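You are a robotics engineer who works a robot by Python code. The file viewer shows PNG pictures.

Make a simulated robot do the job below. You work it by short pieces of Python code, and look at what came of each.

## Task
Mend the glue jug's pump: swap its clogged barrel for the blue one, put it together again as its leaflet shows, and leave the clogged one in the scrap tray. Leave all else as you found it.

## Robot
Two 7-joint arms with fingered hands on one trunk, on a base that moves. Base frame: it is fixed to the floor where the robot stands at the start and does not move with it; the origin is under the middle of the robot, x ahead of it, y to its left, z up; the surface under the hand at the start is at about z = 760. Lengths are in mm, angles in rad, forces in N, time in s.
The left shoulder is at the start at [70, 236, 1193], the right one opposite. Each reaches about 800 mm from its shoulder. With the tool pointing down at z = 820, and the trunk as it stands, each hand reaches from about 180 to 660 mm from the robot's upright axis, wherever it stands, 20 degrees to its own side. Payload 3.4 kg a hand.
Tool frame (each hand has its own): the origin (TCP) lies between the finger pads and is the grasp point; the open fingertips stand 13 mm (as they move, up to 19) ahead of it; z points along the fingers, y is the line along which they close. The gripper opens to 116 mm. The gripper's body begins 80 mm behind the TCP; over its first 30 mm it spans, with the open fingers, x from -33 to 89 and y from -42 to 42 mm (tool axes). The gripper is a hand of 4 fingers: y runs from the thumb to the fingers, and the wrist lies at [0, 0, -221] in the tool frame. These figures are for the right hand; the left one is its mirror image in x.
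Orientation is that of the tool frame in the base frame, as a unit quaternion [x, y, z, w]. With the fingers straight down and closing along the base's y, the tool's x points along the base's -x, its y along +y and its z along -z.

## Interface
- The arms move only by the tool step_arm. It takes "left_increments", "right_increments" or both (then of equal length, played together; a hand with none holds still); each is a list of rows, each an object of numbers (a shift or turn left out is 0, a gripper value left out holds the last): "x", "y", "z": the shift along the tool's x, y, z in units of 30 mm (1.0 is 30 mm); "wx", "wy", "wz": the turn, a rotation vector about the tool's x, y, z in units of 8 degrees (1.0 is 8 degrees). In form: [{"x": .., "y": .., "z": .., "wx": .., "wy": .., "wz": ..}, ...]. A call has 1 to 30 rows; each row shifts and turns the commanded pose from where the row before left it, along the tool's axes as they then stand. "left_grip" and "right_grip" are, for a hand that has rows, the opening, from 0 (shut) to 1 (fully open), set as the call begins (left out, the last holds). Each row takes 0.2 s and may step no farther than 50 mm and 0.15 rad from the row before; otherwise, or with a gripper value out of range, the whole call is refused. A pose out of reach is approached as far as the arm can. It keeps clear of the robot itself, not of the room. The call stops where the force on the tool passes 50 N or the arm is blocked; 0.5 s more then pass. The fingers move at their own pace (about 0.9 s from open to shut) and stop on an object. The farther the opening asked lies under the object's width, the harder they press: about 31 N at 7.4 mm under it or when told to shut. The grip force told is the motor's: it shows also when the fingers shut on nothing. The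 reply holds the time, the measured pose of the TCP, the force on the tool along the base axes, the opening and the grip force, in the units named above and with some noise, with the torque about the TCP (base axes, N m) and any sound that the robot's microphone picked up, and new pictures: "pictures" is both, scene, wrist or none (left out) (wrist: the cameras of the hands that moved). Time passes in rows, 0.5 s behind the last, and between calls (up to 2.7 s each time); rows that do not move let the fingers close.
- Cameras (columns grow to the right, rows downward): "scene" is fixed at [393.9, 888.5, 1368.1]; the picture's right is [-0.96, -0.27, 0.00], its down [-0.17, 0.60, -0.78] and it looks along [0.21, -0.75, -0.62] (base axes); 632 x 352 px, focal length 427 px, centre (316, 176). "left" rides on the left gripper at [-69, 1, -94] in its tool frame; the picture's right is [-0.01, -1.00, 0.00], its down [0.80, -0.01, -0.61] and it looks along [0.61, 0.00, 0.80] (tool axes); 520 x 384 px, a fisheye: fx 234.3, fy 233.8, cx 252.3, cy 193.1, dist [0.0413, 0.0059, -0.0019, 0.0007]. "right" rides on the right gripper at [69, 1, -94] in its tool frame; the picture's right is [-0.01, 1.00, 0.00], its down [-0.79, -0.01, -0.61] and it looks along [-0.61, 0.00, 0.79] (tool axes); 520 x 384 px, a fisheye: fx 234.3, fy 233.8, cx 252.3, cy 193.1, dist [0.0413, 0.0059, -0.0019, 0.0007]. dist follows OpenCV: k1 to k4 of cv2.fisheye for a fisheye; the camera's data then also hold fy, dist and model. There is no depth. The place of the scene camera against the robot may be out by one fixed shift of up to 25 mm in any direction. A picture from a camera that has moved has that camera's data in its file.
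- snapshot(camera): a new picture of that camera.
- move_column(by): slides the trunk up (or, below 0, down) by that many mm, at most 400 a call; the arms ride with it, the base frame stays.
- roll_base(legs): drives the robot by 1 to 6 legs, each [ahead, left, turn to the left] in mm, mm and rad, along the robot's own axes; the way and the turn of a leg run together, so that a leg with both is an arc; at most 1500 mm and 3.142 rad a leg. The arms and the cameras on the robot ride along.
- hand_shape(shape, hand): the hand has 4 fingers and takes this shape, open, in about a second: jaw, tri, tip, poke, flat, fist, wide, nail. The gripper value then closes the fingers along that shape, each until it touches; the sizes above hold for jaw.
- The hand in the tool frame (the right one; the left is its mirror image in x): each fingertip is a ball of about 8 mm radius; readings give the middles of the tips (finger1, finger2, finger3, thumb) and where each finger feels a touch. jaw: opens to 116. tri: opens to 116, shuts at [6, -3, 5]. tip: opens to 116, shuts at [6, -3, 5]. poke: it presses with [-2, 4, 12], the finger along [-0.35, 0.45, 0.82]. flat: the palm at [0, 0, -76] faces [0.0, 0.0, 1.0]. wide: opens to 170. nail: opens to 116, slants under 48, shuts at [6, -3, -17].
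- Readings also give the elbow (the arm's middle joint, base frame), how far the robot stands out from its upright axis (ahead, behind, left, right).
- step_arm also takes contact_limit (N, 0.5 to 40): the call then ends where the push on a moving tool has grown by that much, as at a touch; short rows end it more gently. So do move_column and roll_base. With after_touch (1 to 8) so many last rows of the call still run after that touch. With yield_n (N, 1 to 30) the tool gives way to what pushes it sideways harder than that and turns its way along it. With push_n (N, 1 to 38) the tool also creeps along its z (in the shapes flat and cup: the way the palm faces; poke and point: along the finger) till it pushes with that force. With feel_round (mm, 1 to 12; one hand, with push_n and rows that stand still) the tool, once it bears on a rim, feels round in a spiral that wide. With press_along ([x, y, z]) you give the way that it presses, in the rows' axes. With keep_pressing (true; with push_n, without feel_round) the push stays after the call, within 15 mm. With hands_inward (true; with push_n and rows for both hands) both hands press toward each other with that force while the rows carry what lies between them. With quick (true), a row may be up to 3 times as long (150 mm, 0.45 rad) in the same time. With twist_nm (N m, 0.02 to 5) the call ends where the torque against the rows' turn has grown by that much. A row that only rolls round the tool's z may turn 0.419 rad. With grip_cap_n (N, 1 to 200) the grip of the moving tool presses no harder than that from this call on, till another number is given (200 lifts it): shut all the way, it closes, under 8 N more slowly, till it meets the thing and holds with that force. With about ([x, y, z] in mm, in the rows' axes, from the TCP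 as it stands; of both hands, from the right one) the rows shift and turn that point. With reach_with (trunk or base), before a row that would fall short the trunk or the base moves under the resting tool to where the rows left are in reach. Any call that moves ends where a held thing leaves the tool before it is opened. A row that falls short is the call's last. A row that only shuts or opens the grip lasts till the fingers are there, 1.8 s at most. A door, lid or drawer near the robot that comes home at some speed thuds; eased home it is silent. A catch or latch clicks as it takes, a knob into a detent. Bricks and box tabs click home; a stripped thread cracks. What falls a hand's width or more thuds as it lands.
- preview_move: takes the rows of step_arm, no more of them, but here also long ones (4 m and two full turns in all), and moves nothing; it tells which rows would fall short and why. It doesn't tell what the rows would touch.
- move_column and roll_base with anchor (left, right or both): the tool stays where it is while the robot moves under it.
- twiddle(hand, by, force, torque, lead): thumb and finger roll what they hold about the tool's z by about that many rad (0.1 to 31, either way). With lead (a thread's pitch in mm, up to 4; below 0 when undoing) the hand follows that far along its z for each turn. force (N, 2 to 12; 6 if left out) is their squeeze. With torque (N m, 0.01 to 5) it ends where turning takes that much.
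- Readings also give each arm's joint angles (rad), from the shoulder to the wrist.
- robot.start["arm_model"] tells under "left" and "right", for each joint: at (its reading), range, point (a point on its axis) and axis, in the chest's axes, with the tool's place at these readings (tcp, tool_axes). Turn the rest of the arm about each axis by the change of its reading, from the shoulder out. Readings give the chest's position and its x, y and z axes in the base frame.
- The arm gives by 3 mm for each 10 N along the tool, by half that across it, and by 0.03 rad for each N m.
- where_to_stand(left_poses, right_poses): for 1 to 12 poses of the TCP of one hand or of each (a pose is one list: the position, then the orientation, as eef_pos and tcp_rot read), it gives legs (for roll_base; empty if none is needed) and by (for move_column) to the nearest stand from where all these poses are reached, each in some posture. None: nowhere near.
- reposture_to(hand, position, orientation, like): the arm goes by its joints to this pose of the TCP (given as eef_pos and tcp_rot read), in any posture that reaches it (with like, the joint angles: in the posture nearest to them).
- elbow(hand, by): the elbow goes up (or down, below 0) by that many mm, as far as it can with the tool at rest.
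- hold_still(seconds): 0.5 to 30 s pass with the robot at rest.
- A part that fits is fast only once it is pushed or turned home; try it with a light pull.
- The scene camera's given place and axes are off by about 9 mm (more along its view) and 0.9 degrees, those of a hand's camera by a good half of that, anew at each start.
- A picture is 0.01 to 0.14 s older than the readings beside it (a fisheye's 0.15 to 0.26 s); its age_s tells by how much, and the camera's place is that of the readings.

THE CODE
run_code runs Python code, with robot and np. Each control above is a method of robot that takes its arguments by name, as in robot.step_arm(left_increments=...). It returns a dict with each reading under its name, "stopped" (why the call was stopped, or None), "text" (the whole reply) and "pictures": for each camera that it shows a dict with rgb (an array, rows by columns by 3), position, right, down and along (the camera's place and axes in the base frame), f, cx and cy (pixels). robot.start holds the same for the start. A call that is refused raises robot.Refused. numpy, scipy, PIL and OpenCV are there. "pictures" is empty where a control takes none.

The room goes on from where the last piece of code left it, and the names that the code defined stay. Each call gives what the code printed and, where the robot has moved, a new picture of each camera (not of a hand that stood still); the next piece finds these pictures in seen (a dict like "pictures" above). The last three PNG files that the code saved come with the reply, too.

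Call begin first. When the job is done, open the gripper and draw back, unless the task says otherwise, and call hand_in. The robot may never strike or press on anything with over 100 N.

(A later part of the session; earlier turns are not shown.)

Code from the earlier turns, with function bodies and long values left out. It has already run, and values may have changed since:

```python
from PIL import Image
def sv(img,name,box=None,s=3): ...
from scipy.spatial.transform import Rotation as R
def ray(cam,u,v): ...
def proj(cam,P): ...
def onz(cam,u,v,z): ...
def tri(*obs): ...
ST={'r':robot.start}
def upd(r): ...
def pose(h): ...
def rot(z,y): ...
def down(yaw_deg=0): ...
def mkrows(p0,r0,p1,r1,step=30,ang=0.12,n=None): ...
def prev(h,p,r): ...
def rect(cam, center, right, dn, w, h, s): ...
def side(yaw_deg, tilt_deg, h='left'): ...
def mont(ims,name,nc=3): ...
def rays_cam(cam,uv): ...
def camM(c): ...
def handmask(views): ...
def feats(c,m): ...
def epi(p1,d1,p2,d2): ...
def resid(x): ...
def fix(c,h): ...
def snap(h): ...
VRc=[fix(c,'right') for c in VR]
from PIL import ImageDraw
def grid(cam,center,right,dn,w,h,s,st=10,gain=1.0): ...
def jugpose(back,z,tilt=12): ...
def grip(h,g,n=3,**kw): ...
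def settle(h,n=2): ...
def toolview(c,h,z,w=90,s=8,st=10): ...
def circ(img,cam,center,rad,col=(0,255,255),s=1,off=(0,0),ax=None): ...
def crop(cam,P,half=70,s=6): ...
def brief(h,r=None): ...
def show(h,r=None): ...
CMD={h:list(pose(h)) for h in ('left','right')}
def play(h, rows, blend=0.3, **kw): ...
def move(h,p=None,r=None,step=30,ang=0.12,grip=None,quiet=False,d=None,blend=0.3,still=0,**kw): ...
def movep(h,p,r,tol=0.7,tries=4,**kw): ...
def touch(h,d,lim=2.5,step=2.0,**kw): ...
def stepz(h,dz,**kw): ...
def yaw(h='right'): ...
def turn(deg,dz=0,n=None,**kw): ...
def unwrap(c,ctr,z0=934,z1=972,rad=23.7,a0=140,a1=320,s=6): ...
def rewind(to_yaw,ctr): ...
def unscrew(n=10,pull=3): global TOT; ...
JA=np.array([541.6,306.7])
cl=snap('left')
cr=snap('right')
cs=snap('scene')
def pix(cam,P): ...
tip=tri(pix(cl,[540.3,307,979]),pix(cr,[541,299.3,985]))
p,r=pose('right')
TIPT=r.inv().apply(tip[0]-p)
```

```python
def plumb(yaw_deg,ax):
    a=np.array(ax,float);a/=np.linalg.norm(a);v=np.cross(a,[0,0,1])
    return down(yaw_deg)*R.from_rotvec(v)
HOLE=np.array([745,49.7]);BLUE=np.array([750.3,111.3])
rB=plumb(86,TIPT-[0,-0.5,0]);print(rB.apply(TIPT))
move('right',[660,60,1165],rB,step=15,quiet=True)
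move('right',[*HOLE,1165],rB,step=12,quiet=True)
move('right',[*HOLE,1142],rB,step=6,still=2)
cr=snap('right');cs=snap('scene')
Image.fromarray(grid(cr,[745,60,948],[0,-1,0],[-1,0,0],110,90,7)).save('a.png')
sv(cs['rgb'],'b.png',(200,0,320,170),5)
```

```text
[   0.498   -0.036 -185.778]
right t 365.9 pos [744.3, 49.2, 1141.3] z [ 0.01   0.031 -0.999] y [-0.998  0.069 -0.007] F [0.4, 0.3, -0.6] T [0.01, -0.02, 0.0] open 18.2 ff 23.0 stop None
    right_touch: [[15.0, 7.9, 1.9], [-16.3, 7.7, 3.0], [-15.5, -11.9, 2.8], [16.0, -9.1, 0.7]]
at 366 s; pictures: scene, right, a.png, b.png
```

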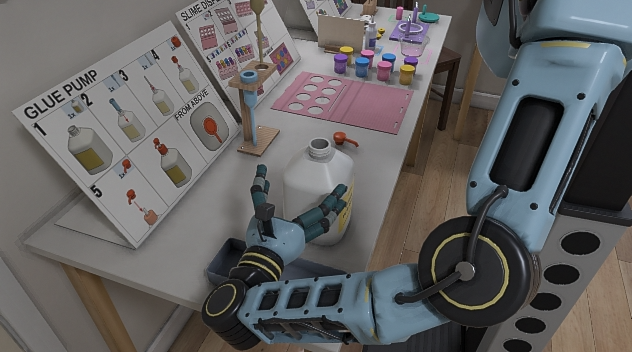

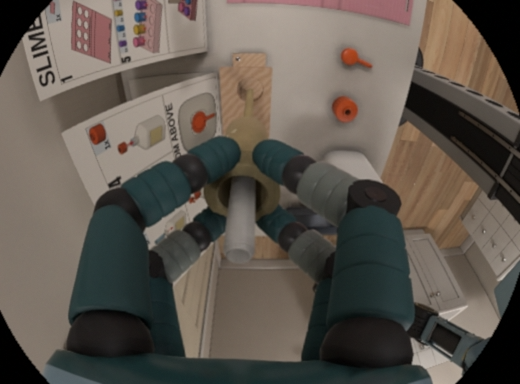

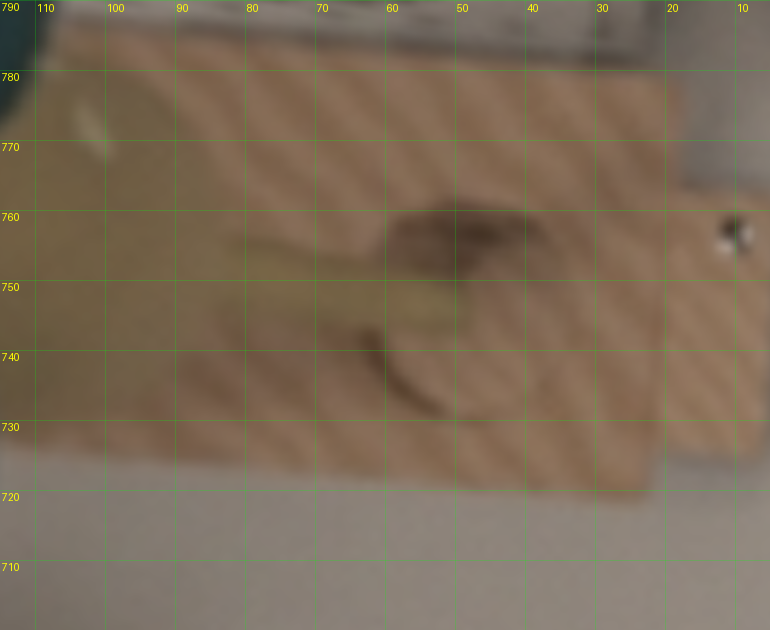

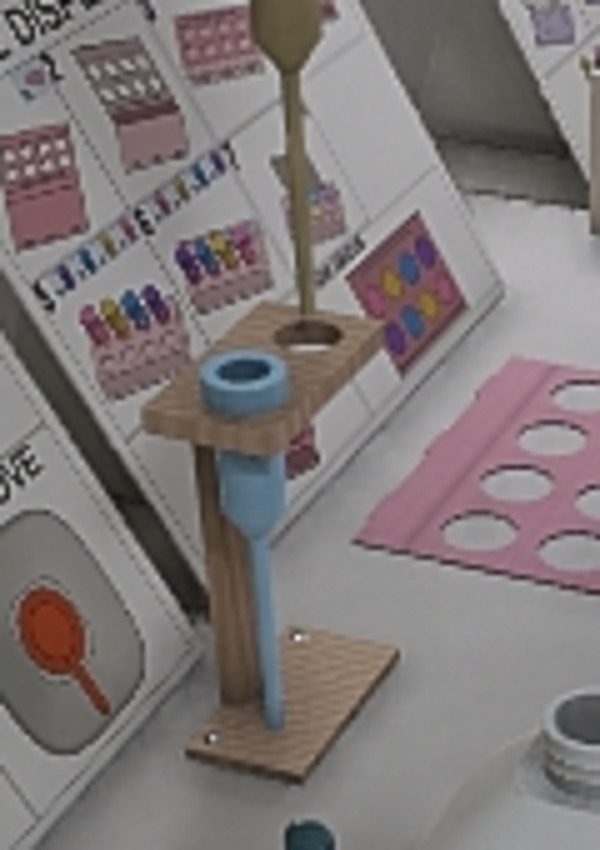

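```python
r=move('right',[*HOLE,1030],rB,step=6,contact_limit=2.5)
if not r['stopped']:
    movep('right',[*HOLE,1024],rB,contact_limit=2.5,step=3)
    r=touch('right',[0,0,-55],3,2)
if not r['stopped']:
    r=touch('right',[0,0,-14],3,1.2)
settle('right',3);brief('right')
cs=snap('scene');sv(cs['rgb'],'b.png',(200,0,320,170),5)
```

```text
right t 371.0 pos [745.6, 48.9, 1030.4] z [ 0.01   0.031 -0.999] y [-0.998  0.069 -0.007] F [-0.8, 0.3, 0.0] T [-0.02, 0.03, -0.01] open 18.2 ff 23.6 stop None
    right_touch: [[14.9, 8.0, 1.8], [-16.0, 8.0, 2.9], [-14.7, -11.4, 2.5], [15.8, -8.6, 1.4]]
right t 372.9 pos [745.4, 50.2, 1023.9] z [ 0.01   0.031 -0.999] y [-0.998  0.069 -0.007] F [0.0, -0.1, -1.1] T [0.01, -0.01, -0.04] open 18.2 ff 23.2 stop None
    right_touch: [[14.1, 7.6, 2.4], [-16.0, 7.0, 2.5], [-14.7, -11.9, 2.9], [15.5, -7.7, 0.7]]
right t 379.0 pos [745.6, 49.7, 967.5] z [ 0.014  0.029 -0.999] y [-0.998  0.069 -0.012] F [-2.2, -0.1, 0.7] T [0.02, 0.08, 0.01] open 18.2 ff 23.3 stop None
    right_touch: [[14.5, 8.0, 2.6], [-16.1, 9.2, 3.3], [-15.1, -12.2, 3.2], [16.8, -8.1, 1.0]]
right t 381.2 pos [746.7, 49.6, 959.8] z [ 0.014  0.029 -0.999] y [-0.998  0.069 -0.012] F [-2.9, 1.1, -0.9] T [-0.03, 0.09, 0.01] open 18.2 ff 23.7 stop stopped in row 8 (right hand): the force on the tool changed by as much as was asked; the commanded pose now lies on the row's line, as far along as the tool got
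    right_touch: [[14.2, 8.0, 1.7], [-16.1, 9.1, 3.1], [-14.8, -11.8, 3.2], [15.7, -7.9, 1.6]]
381.9 [746.8, 49.7, 960.3] F [-2.86, 0.04, -1.18] T [-0.05, 0.08, -0.04] op 18.2 23.1
at 382 s; pictures: scene, right, b.png
```

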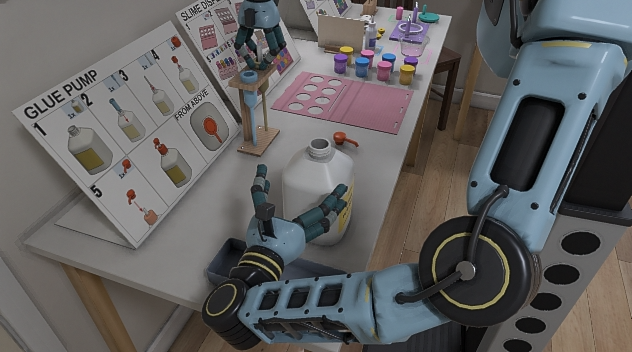

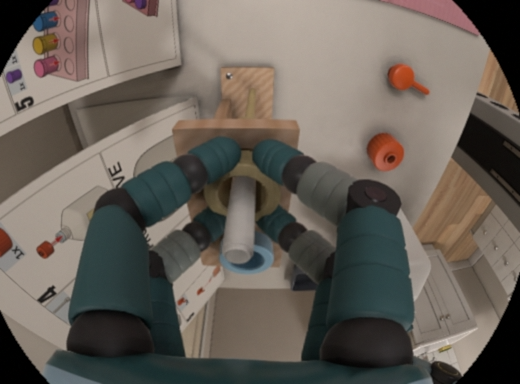

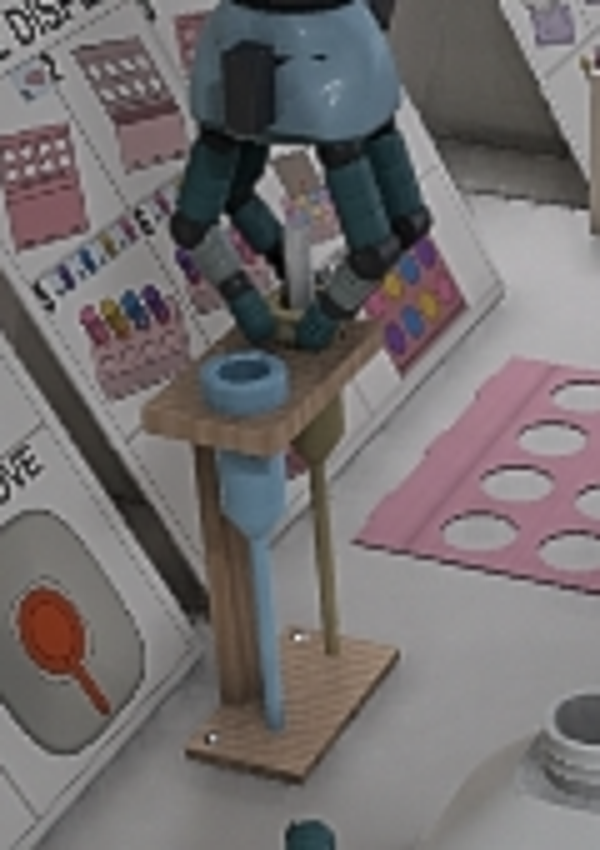

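```python
grip('right',0.16,n=3);grip('right',0.3,n=3)
CMD['right']=list(pose('right'))
move('right',d=[0,0,70],step=10)
move('right',[*BLUE,1030],down(86),grip=0.33,still=2)
cr=snap('right');a=grid(cr,[748,80,960],[0,-1,0],[-1,0,0],120,80,7)
Image.fromarray(a).save('a.png')
```

```text
right t 383.2 pos [748.3, 48.9, 960.8] z [ 0.014  0.029 -0.999] y [-0.998  0.069 -0.012] F [0.5, -0.1, 1.9] T [-0.02, 0.04, 0.0] open 17.9 ff 0.1 stop None
    right_touch: [[22.1, 18.6, 12.7], -, -, -]
    tips [[19.3, 18.5, 5.0], [-19.3, 18.2, 5.1], [-18.9, -17.8, 4.4], [17.3, -18.0, 5.3]]
right t 384.9 pos [746.5, 50.9, 959.8] z [ 0.014  0.029 -0.999] y [-0.998  0.069 -0.012] F [0.7, -0.2, -0.4] T [0.02, 0.0, -0.02] open 36.5 ff 0.1 stop None
    tips [[18.8, 25.7, 5.3], [-18.5, 26.4, 5.2], [-18.5, -24.7, 5.1], [19.1, -26.0, 4.2]]
right t 386.8 pos [744.6, 50.6, 1031.0] z [ 0.014  0.029 -0.999] y [-0.998  0.069 -0.012] F [-0.3, -0.5, 0.5] T [0.02, 0.02, 0.07] open 33.1 ff 0.0 stop None
right t 388.0 pos [749.8, 112.3, 1030.3] z [ 0.001  0.001 -1.   ] y [-0.997  0.072 -0.001] F [-0.5, 0.1, -0.8] T [-0.01, -0.03, 0.0] open 36.1 ff 0.1 stop None
at 388 s; pictures: scene, right, a.png
```

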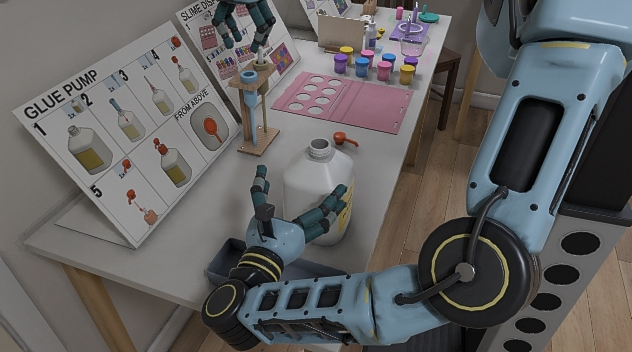

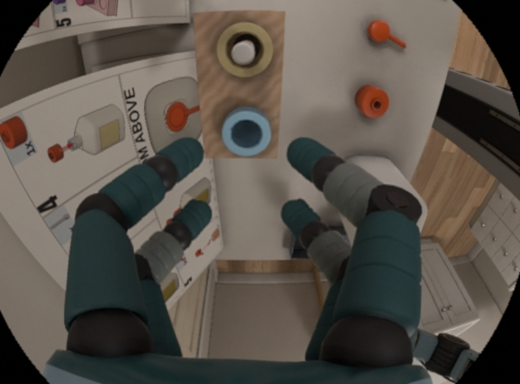

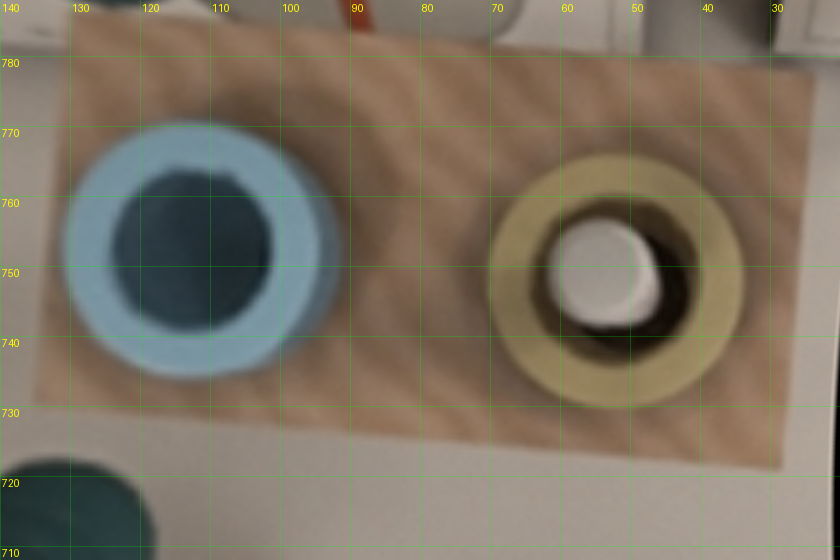

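```python
BLUE=np.array([751.3,112.])
move('right',[*BLUE,985],down(86),step=10,quiet=True)
movep('right',[*BLUE,961.3],down(86),contact_limit=3,step=4)
cr=snap('right');a=toolview(cr,'right',1.5,s=7)
grip('right',0.2,n=3);grip('right',0.155,n=3);grip('right',0.125,n=3)
cr=snap('right');mont([a,toolview(cr,'right',1.5,s=7)],'a.png',2)
```

```text
right t 391.1 pos [751.6, 111.5, 961.4] z [-0.001  0.001 -1.   ] y [-0.998  0.071  0.001] F [0.2, -0.2, 0.1] T [-0.01, -0.04, 0.0] open 36.1 ff 0.1 stop None
right t 392.3 pos [751.8, 111.4, 961.3] z [-0.001  0.001 -1.   ] y [-0.997  0.072  0.001] F [-0.6, 0.1, -0.6] T [0.02, -0.02, -0.03] open 22.5 ff 0.0 stop None
    tips [[19.6, 20.0, 5.0], [-19.4, 18.5, 5.5], [-19.7, -19.1, 3.9], [18.9, -18.8, 5.0]]
right t 394.0 pos [751.5, 111.5, 961.3] z [-0.001  0.001 -1.   ] y [-0.997  0.072  0.001] F [-0.8, -0.2, 0.3] T [0.0, 0.0, 0.03] open 18.8 ff 6.8 stop None
    right_touch: [[15.2, 10.6, 4.5], [-14.5, 10.4, 4.2], [-15.0, -11.2, 3.0], [14.9, -10.9, 3.6]]
    tips [[18.8, 14.8, 3.4], [-19.7, 14.6, 3.2], [-19.1, -14.8, 2.8], [18.6, -14.6, 3.9]]
right t 394.7 pos [751.4, 111.6, 961.2] z [-0.001  0.001 -1.   ] y [-0.997  0.072  0.001] F [-0.8, 0.8, 0.0] T [0.0, 0.02, 0.0] open 18.9 ff 18.2 stop None
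    right_touch: [[14.7, 10.9, 2.9], [-15.1, 9.8, 2.5], [-14.7, -9.5, 3.4], [16.2, -10.0, 3.1]]
    tips [[18.8, 14.4, 3.4], [-19.2, 13.6, 2.9], [-19.3, -14.2, 3.5], [20.4, -13.6, 2.9]]
at 395 s; pictures: scene, right, a.png
```

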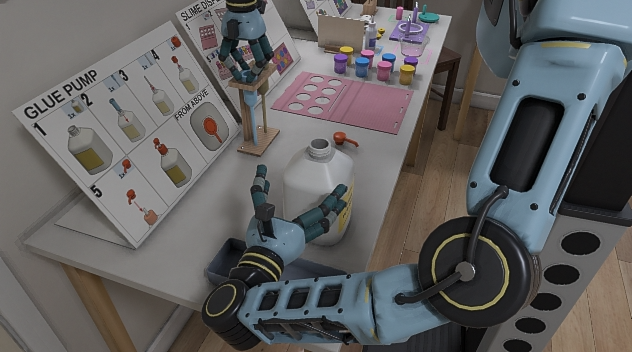

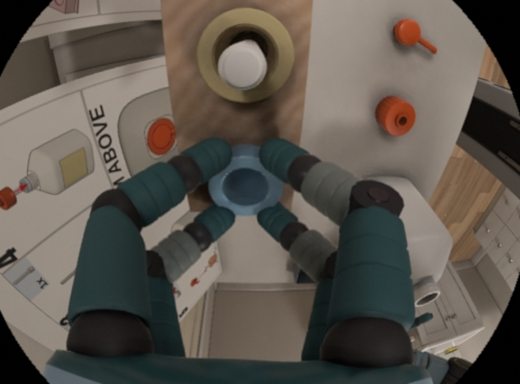

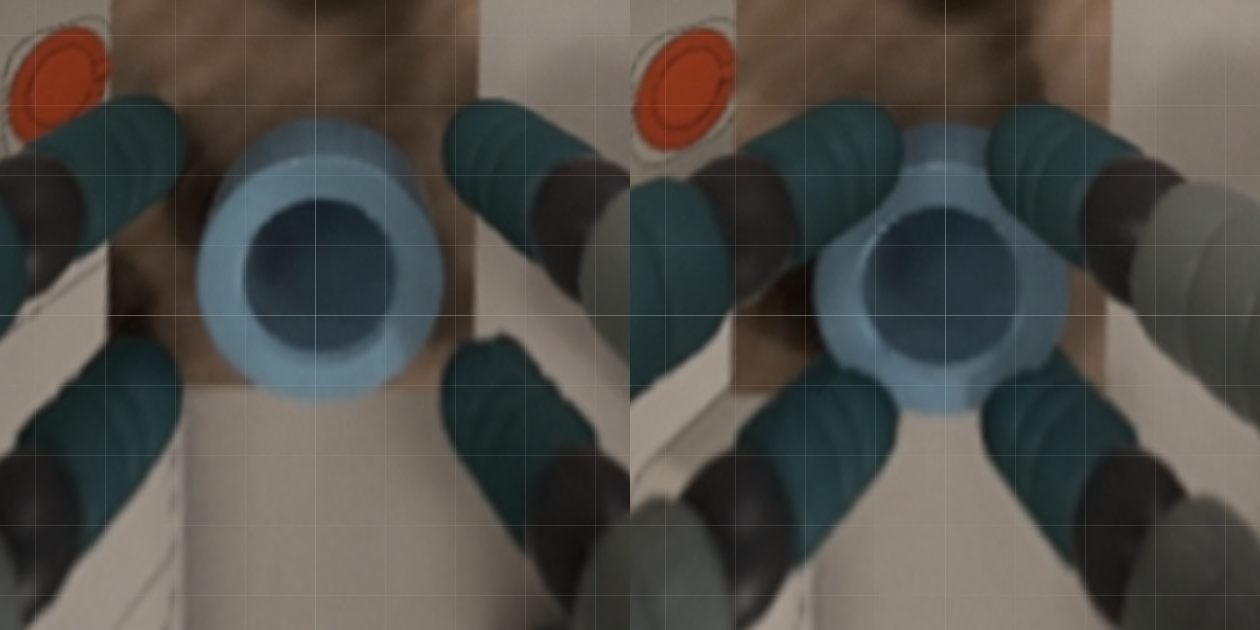

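```python
for i in range(3): stepz('right',-5)
print(ST['r'].get('right_touch'))
cr=snap('right');a=toolview(cr,'right',1.5,s=7)
move('right',[*BLUE,1060],down(86),step=6,contact_limit=4,still=2)
cr=snap('right');mont([a,toolview(cr,'right',1.5,s=7)],'a.png',2)
cs=snap('scene');sv(cs['rgb'],'b.png',(190,0,310,170),5)
```

```text
395.4 [751.8, 112.4, 965.5] F [-0.15, -0.18, -0.62] T [-0.01, 0.0, 0.01] op 18.9 18.6 
396.1 [752.6, 111.0, 970.3] F [0.01, -0.05, -0.38] T [0.02, 0.01, 0.0] op 18.9 18.6 
397.0 [751.9, 110.5, 975.2] F [-0.14, -0.44, -0.25] T [0.01, -0.02, 0.0] op 19.1 19.1 
[[14.7, 10.4, 2.4], [-15.2, 9.8, 2.7], [-15.0, -9.9, 2.5], [15.6, -10.1, 2.7]]
right t 401.1 pos [752.6, 110.8, 1060.5] z [-0.001  0.001 -1.   ] y [-0.997  0.072  0.001] F [0.3, -0.1, -0.7] T [0.02, 0.03, -0.01] open 19.1 ff 18.8 stop None
    right_touch: [[14.8, 9.5, 3.2], [-15.0, 8.9, 3.1], [-14.8, -9.8, 3.0], [15.6, -10.1, 2.9]]
at 401 s; pictures: scene, right, a.png, b.png
```

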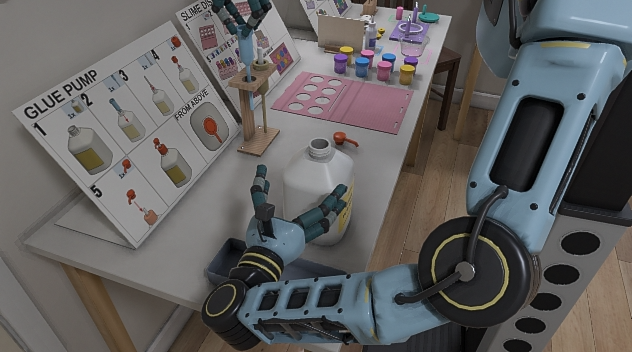

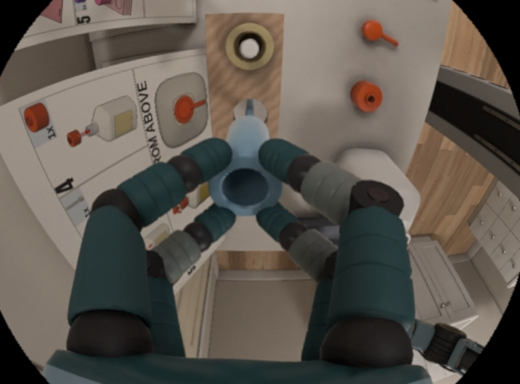

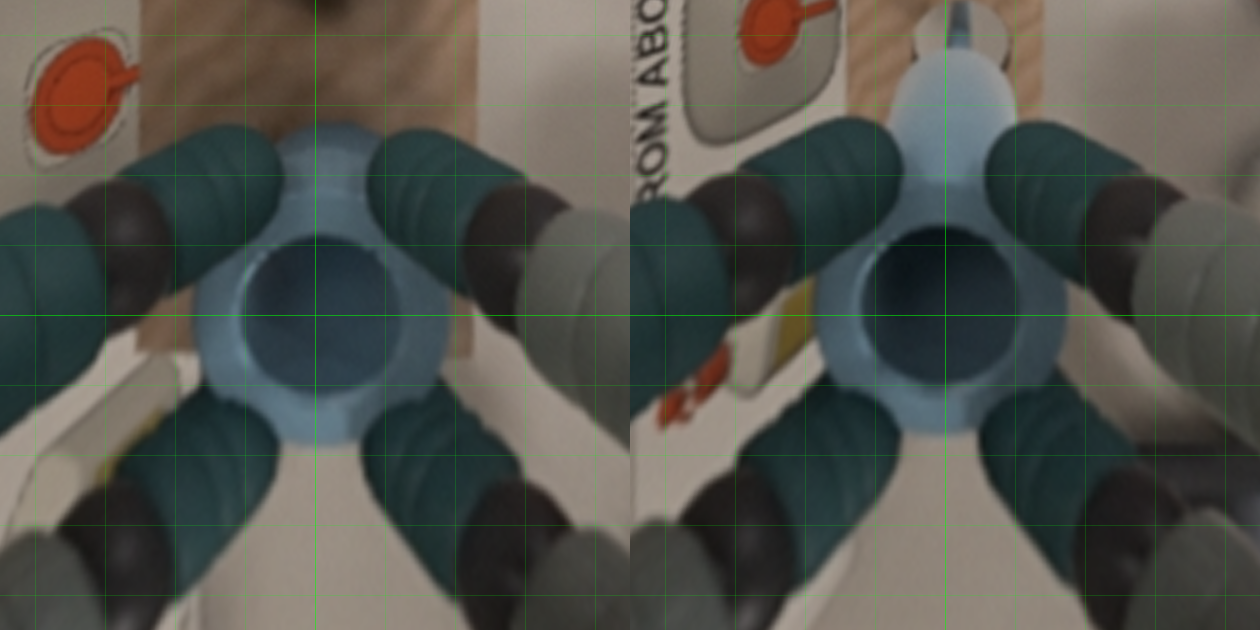

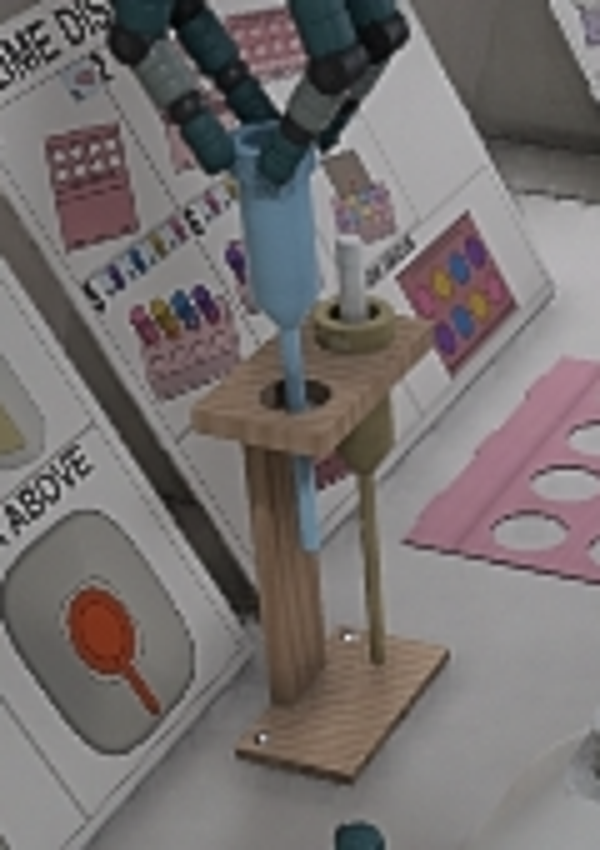

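```python
for i in range(8):
    r=robot.snapshot(camera='right');c=r['pictures']['right']
    if i==0:print([k for k in r.keys()])
    if 'right_eef_pos' in r:
        q=R.from_quat(r['right_tcp_rot'])
        print(r['t'],r['right_eef_pos'],r['left_eef_pos'],c['position'],q.inv().apply(c['position']-r['right_eef_pos']))
    else: print(c['position'],c['along'])
print(ST['r']['right_eef_pos'])
```

```text
['stopped', 'text', 'taken', 'pictures']
[ 747.7   41.6 1155.7] [ 0.048  0.605 -0.795]
[ 747.7   41.6 1155.7] [ 0.048  0.605 -0.795]
[ 747.7   41.6 1155.7] [ 0.048  0.605 -0.795]
[ 747.7   41.6 1155.7] [ 0.048  0.605 -0.795]
[ 747.7   41.6 1155.7] [ 0.048  0.605 -0.795]
[ 747.7   41.6 1155.7] [ 0.048  0.605 -0.795]
[ 747.7   41.6 1155.7] [ 0.048  0.605 -0.795]
[ 747.7   41.6 1155.7] [ 0.048  0.605 -0.795]
[752.6, 110.8, 1060.5]
at 401 s; pictures: none, as the robot has not moved
```

```python
move('right',[*BLUE,1165],down(86),step=8,contact_limit=4,quiet=True)
move('right',[*JA,1165],down(86),step=12,quiet=True)
move('right',[*JA,1146],down(86),step=6,still=3)
cl=snap('left');cr=snap('right')
mont([grid(cl,[542,307,975],[-1,0,0],[0,0,-1],90,110,7),grid(cr,[542,307,950],[0,-1,0],[-1,0,0],90,110,7)],'a.png',2)
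```

```text
right t 413.4 pos [541.3, 305.4, 1147.6] z [-0.001  0.001 -1.   ] y [-0.997  0.072  0.001] F [-0.2, 0.0, 0.1] T [-0.03, 0.0, -0.04] open 18.5 ff 17.1 stop None
    right_touch: [[14.1, 10.3, 3.2], [-14.9, 8.6, 2.8], [-15.2, -10.5, 3.2], [14.7, -10.7, 3.3]]
at 413 s; pictures: scene, right, a.png
```

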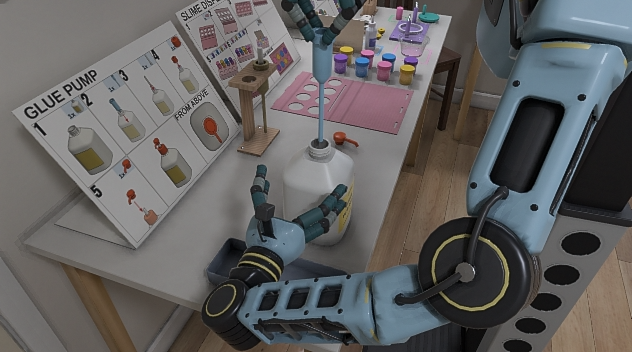

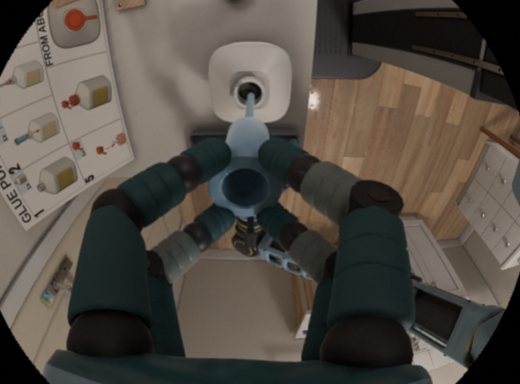

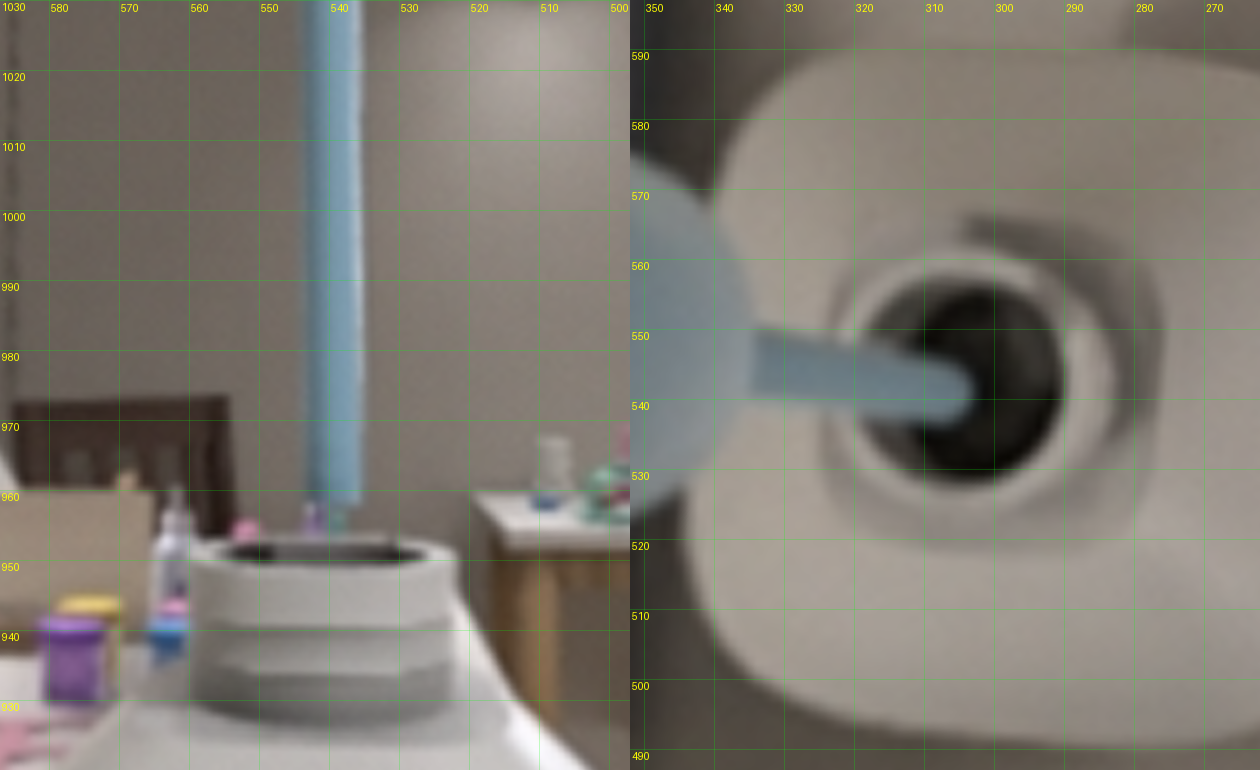

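```python
r=move('right',[*JA,1024],down(86),step=6,contact_limit=2.5,still=2)
cl=snap('left');cr=snap('right')
mont([grid(cl,[542,307,975],[-1,0,0],[0,0,-1],90,110,7),grid(cr,[542,307,950],[0,-1,0],[-1,0,0],90,110,7)],'a.png',2)
```

```text
right t 418.9 pos [541.5, 307.0, 1025.4] z [ 0.001  0.001 -1.   ] y [-0.997  0.072 -0.001] F [-0.1, -0.1, 0.4] T [0.02, 0.0, -0.02] open 18.5 ff 16.5 stop None
    right_touch: [[14.7, 9.6, 2.0], [-15.3, 8.3, 2.9], [-15.1, -9.7, 3.5], [14.8, -11.8, 2.4]]
at 419 s; pictures: scene, right, a.png
```

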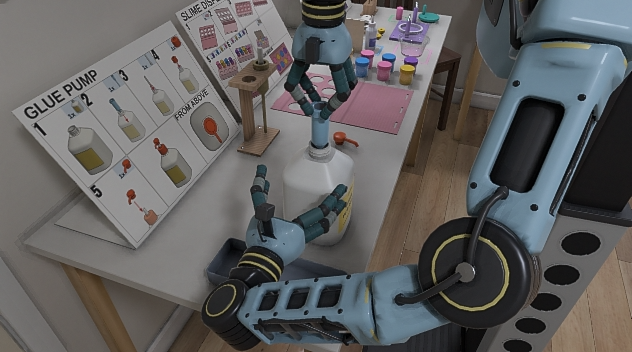

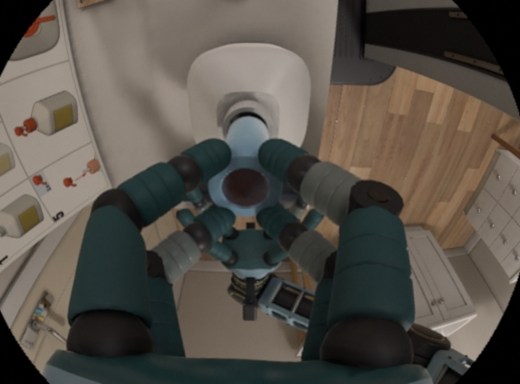

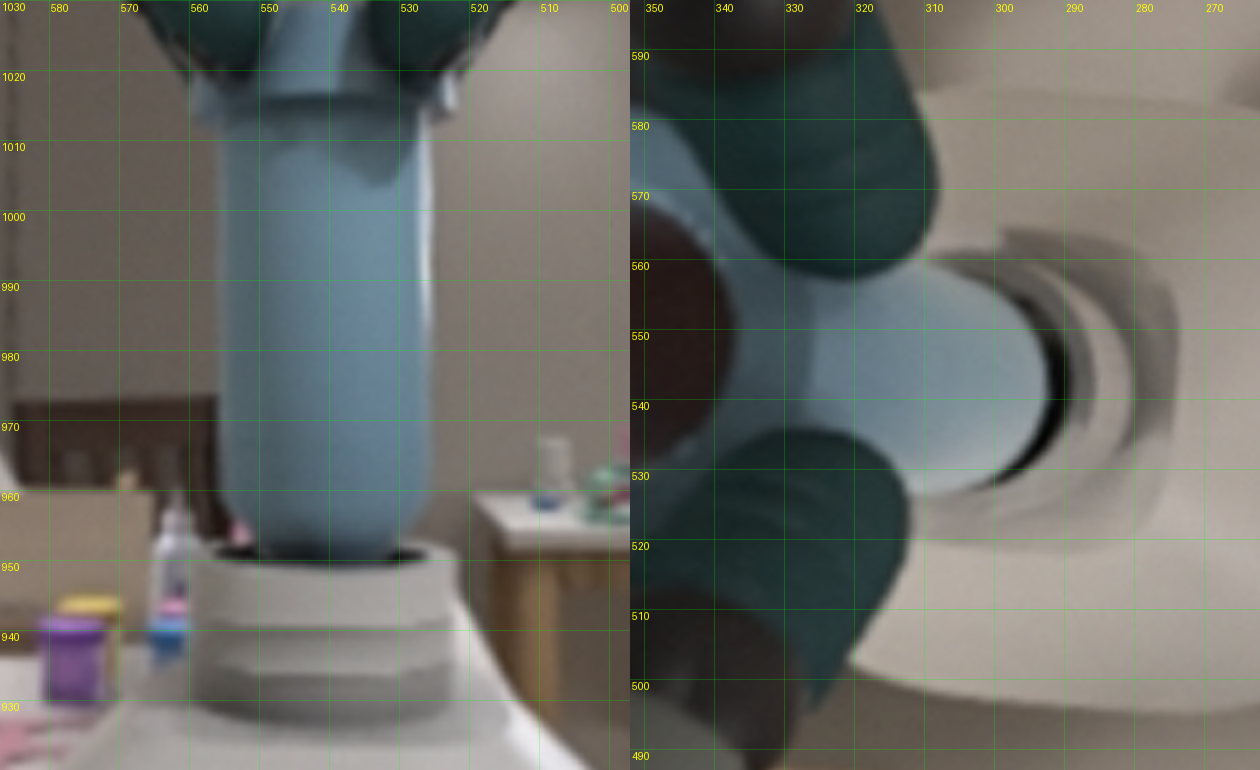

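```python
r=touch('right',[0,0,-54],3,2)
if not r['stopped']:
    r=touch('right',[0,0,-14],3,1.2)
settle('right',3);brief('right')
cl=snap('left')
Image.fromarray(grid(cl,[542,307,965],[-1,0,0],[0,0,-1],90,90,8)).save('a.png')
```

```text
right t 424.6 pos [540.7, 305.4, 971.7] z [-0.001  0.001 -1.   ] y [-0.997  0.072  0.001] F [-0.2, 0.3, -0.5] T [0.0, -0.01, -0.02] open 18.5 ff 17.3 stop None
    right_touch: [[14.6, 9.8, 3.2], [-15.1, 8.7, 2.8], [-15.5, -9.5, 3.4], [15.1, -11.3, 3.0]]
right t 426.9 pos [542.2, 305.5, 965.1] z [-0.001  0.001 -1.   ] y [-0.997  0.072  0.001] F [0.1, -0.3, -0.3] T [0.0, -0.02, 0.03] open 18.5 ff 17.1 stop stopped in row 9 (right hand): the force on the tool changed by as much as was asked; the commanded pose now lies on the row's line, as far along as the tool got
    right_touch: [[15.5, 10.5, 3.0], [-15.2, 9.2, 3.1], [-14.8, -9.6, 2.7], [14.4, -9.9, 2.8]]
427.6 [541.4, 305.6, 964.0] F [0.04, -0.25, 0.5] T [0.0, 0.02, -0.01] op 18.5 17.1
at 428 s; pictures: scene, right, a.png
```

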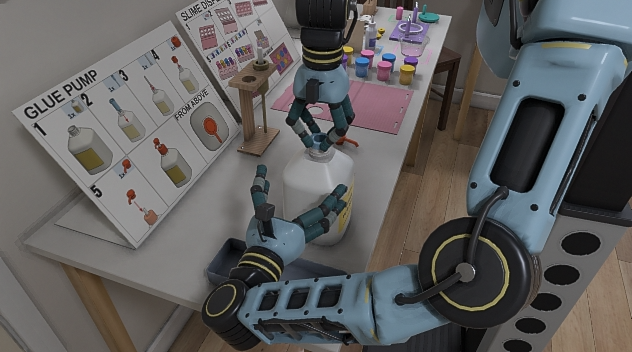

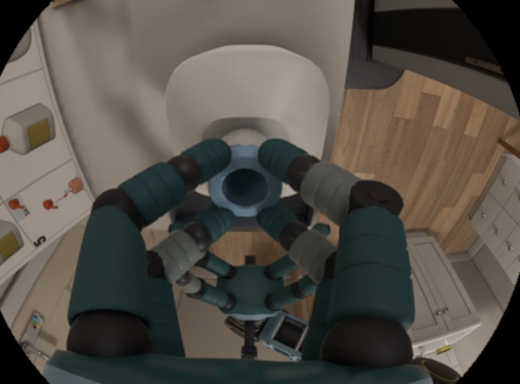

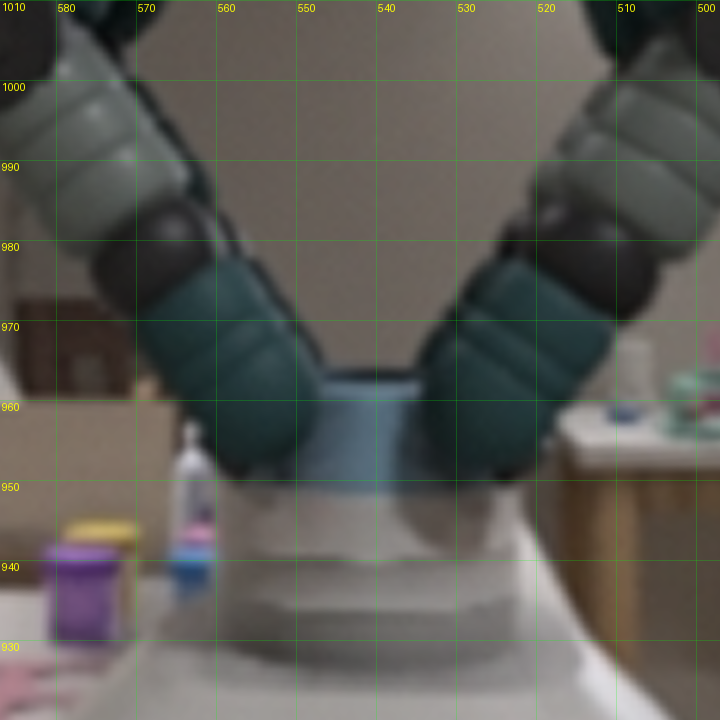

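```python
grip('right',0.17,n=3);grip('right',0.3,n=3)
CMD['right']=list(pose('right'))
move('right',[*JA,1040],down(86),step=10,still=2)
cl=snap('left');cr=snap('right')
a=[grid(cl,[542,307,965],[-1,0,0],[0,0,-1],90,90,6),grid(cr,[542,307,962],[0,-1,0],[-1,0,0],90,90,6)]
# fixed camera-in-tool
def tcam(c,h):
    c=dict(c)
    if h=='right': P=[69,1,-94];M=np.array([[-0.010,1,0.0],[-0.794,-0.007,-0.608],[-0.608,-0.007,0.794]]).T
    else: P=[-69,1,-94];M=np.array([[-0.009,-1,0.0],[0.795,-0.006,-0.607],[0.607,-0.006,0.795]]).T
    c['position']=np.array(P,float);c['right'],c['down'],c['along']=M.T;c['fixed']=False
    return fix(c,h)
def toolview(c,h,z,w=90,s=7,st=10,cx=0):
    t=tcam(c,h);sg=-1 if h=='right' else 1
    im=Image.fromarray(rect(t,[cx,0,z],[0,-sg,0],[sg,0,0],w,w,s));d=ImageDraw.Draw(im,'RGBA')
    for k in np.arange(-40,41,st):
        u=(k+w/2)*s;al=160 if k==0 else 60
        d.line([(u,0),(u,w*s)],fill=(0,255,0,al));d.line([(0,u),(w*s,u)],fill=(0,255,0,al))
    return np.array(im)
STEM=np.array([748.,51.]);off=-down(86).apply([19,0,0])[:2]
move('right',[*(STEM+off),1040],down(86),step=25,grip=0.27,quiet=True)
move('right',[*(STEM+off),1012],down(86),step=8,still=2)
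cr=snap('right')
mont(a+[toolview(cr,'right',1012-994.5,s=6,cx=19)],'a.png',3)
```

```text
right t 428.9 pos [541.3, 305.8, 964.3] z [ 0.001  0.001 -1.   ] y [-0.997  0.072 -0.001] F [0.1, -0.8, 2.2] T [0.03, 0.01, -0.02] open 20.1 ff 0.1 stop None
    right_touch: [[14.5, 11.7, 4.1], [-14.8, 9.9, 4.4], [-14.2, -10.9, 2.7], [14.3, -11.3, 2.8]]
    tips [[19.0, 15.9, 4.4], [-18.9, 15.4, 3.8], [-19.2, -15.7, 2.7], [19.0, -15.2, 2.7]]
right t 429.8 pos [541.3, 305.7, 963.7] z [-0.001  0.001 -1.   ] y [-0.997  0.072  0.001] F [-0.2, 0.7, -0.2] T [-0.03, 0.02, -0.02] open 36.3 ff 0.1 stop None
    tips [[19.5, 25.0, 4.1], [-19.7, 26.4, 5.6], [-19.2, -26.2, 4.7], [17.7, -25.6, 4.4]]
right t 431.9 pos [540.2, 306.9, 1041.3] z [-0.003 -0.003 -1.   ] y [-0.998  0.062  0.003] F [-1.4, 0.1, -0.1] T [0.02, 0.0, 0.0] open 36.0 ff 0.0 stop None
right t 436.3 pos [749.4, 70.1, 1012.2] z [-0.004 -0.001 -1.   ] y [-0.997  0.072  0.004] F [-1.0, 0.4, 0.4] T [-0.02, -0.01, -0.03] open 31.3 ff 0.1 stop None
at 436 s; pictures: scene, right, a.png
```

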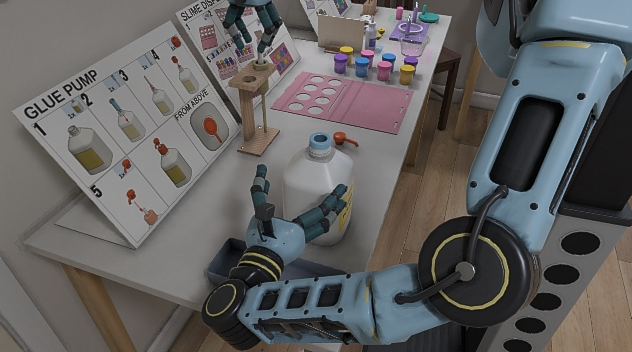

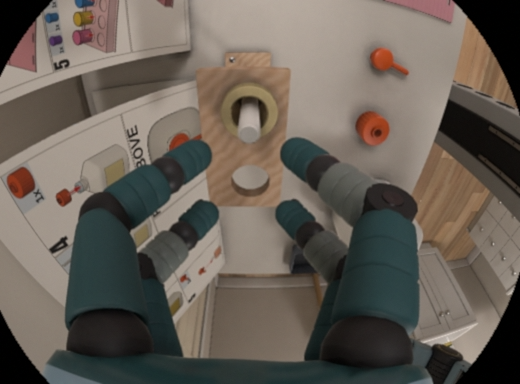

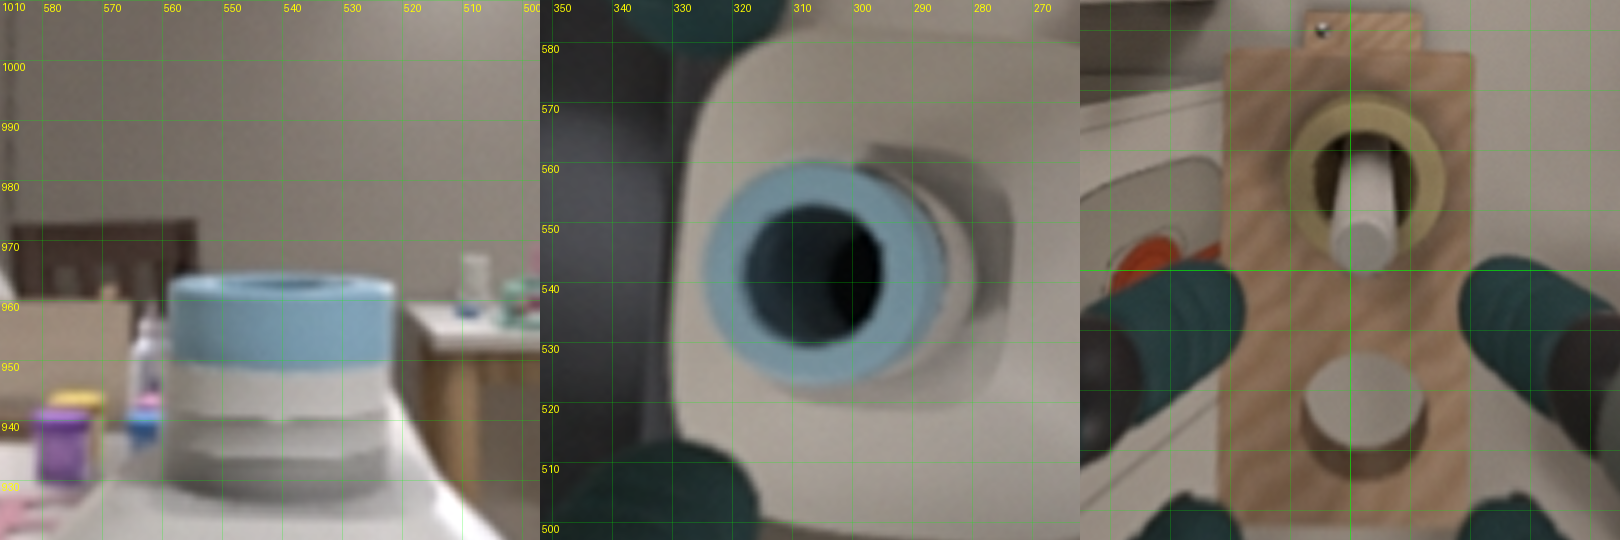

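```python
def tmove(h,d,**kw):
    return move(h,d=CMD[h][1].apply(d),blend=0,**kw)
tmove('right',[3.5,1.6,0],quiet=True)
tmove('right',[0,0,25],step=5,contact_limit=3,still=2)
cr=snap('right');z=pose('right')[0][2]
mont([toolview(cr,'right',z-994.5,s=8,cx=19,w=70),toolview(cr,'right',z-960,s=8,cx=19,w=70),toolview(cr,'right',4.5,s=8,cx=19,w=70)],'a.png',3)
```

```text
right t 438.9 pos [748.4, 68.3, 987.4] z [-0.004 -0.001 -1.   ] y [-0.997  0.071  0.004] F [0.8, 1.1, -0.5] T [-0.01, 0.0, 0.02] open 31.3 ff 0.1 stop None
at 439 s; pictures: scene, right, a.png
```

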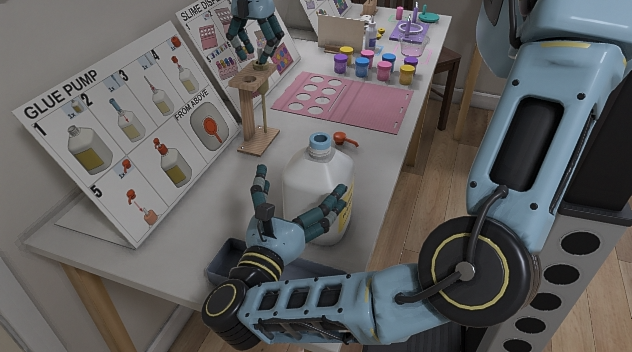

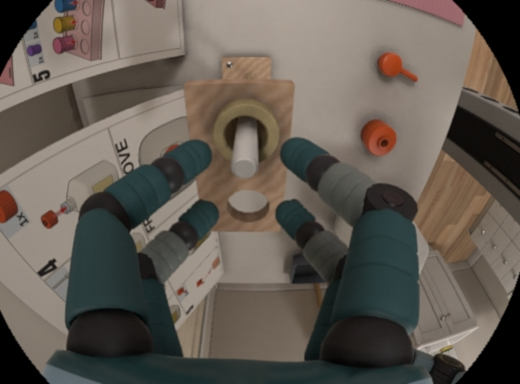

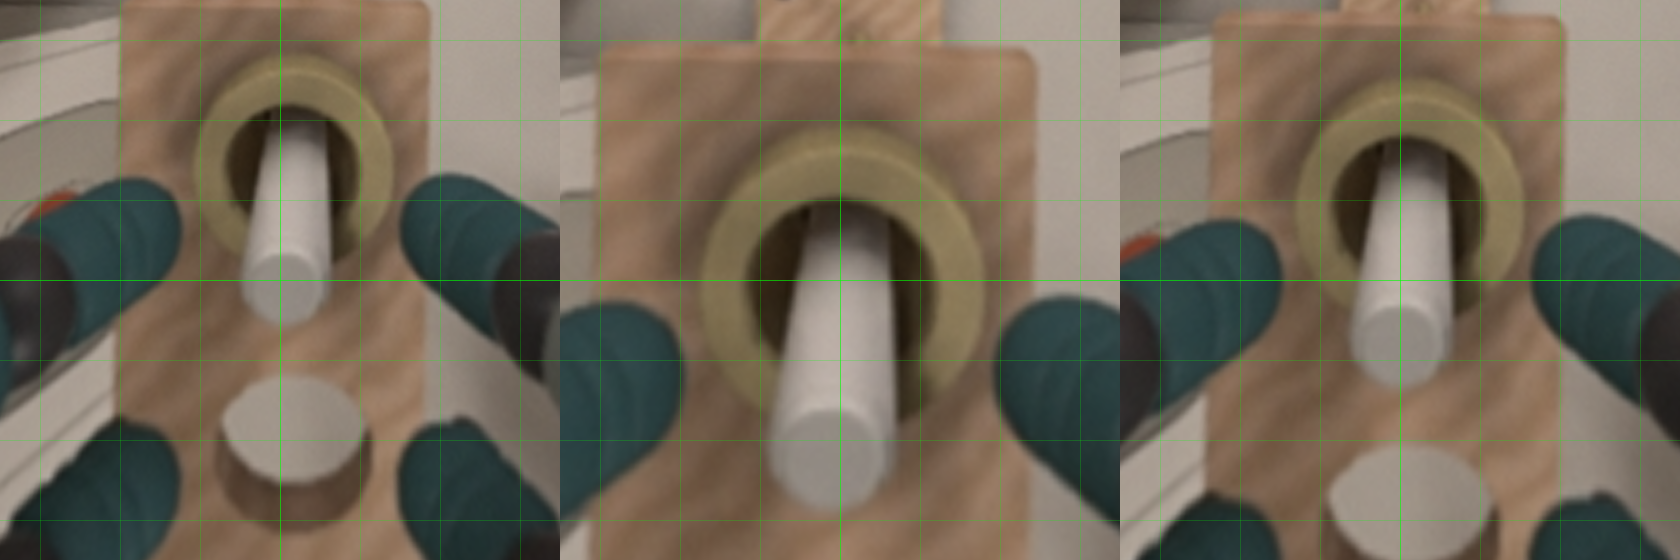

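```python
tmove('right',[-0.8,0,0],quiet=True)
grip('right',0.14,n=3);grip('right',0.085,n=3);r=grip('right',0.05,n=3)
cr=snap('right');a=toolview(cr,'right',4.5,s=8,cx=19,w=70)
for i in range(3): stepz('right',-5)
print(ST['r'].get('right_touch'))
cr=snap('right');mont([a,toolview(cr,'right',4.5,s=8,cx=19,w=70)],'a.png',2)
cs=snap('scene');sv(cs['rgb'],'b.png',(200,0,310,120),7)
```

```text
right t 441.0 pos [748.0, 66.8, 986.6] z [-0.004 -0.001 -1.   ] y [-0.997  0.071  0.004] F [-1.0, -1.0, 0.1] T [-0.01, 0.0, -0.03] open 15.3 ff 0.0 stop None
    tips [[19.1, 16.7, 5.1], [-18.9, 15.6, 3.8], [-18.6, -15.7, 4.7], [18.7, -15.0, 5.5]]
right t 442.5 pos [748.0, 66.7, 986.8] z [-0.001 -0.001 -1.   ] y [-0.998  0.071  0.001] F [-0.3, 0.5, 0.5] T [-0.01, -0.01, 0.01] open 8.0 ff 1.7 stop None
    right_touch: [[17.5, 5.8, 3.5], -, -, [18.0, -5.8, 4.2]]
    tips [[19.2, 12.3, 5.3], [-18.1, 8.9, 2.2], [-19.0, -8.0, 2.9], [18.6, -12.4, 4.8]]
right t 443.9 pos [748.0, 66.7, 986.6] z [-0.004 -0.001 -1.   ] y [-0.997  0.071  0.004] F [0.0, -0.2, -0.6] T [0.03, -0.01, -0.01] open 7.4 ff 9.0 stop None
    right_touch: [[17.5, 5.6, 4.5], -, -, [17.9, -5.8, 3.0]]
    tips [[18.6, 11.0, 4.5], [-19.1, 6.2, 2.1], [-18.6, -5.0, 2.1], [18.7, -11.4, 4.3]]
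445.2 [748.0, 67.4, 991.7] F [-0.06, -0.06, 0.2] T [0.01, -0.02, 0.01] op 8.0 7.6 
446.4 [748.1, 67.7, 997.8] F [0.06, -0.2, 0.25] T [0.01, -0.03, 0.01] op 8.0 8.2 
447.7 [748.4, 66.2, 1002.2] F [-0.21, 0.05, -0.2] T [0.0, 0.02, 0.01] op 8.0 7.3 
[[17.8, 5.9, 3.8], None, None, [18.1, -5.2, 3.9]]
at 448 s; pictures: scene, right, a.png, b.png
```

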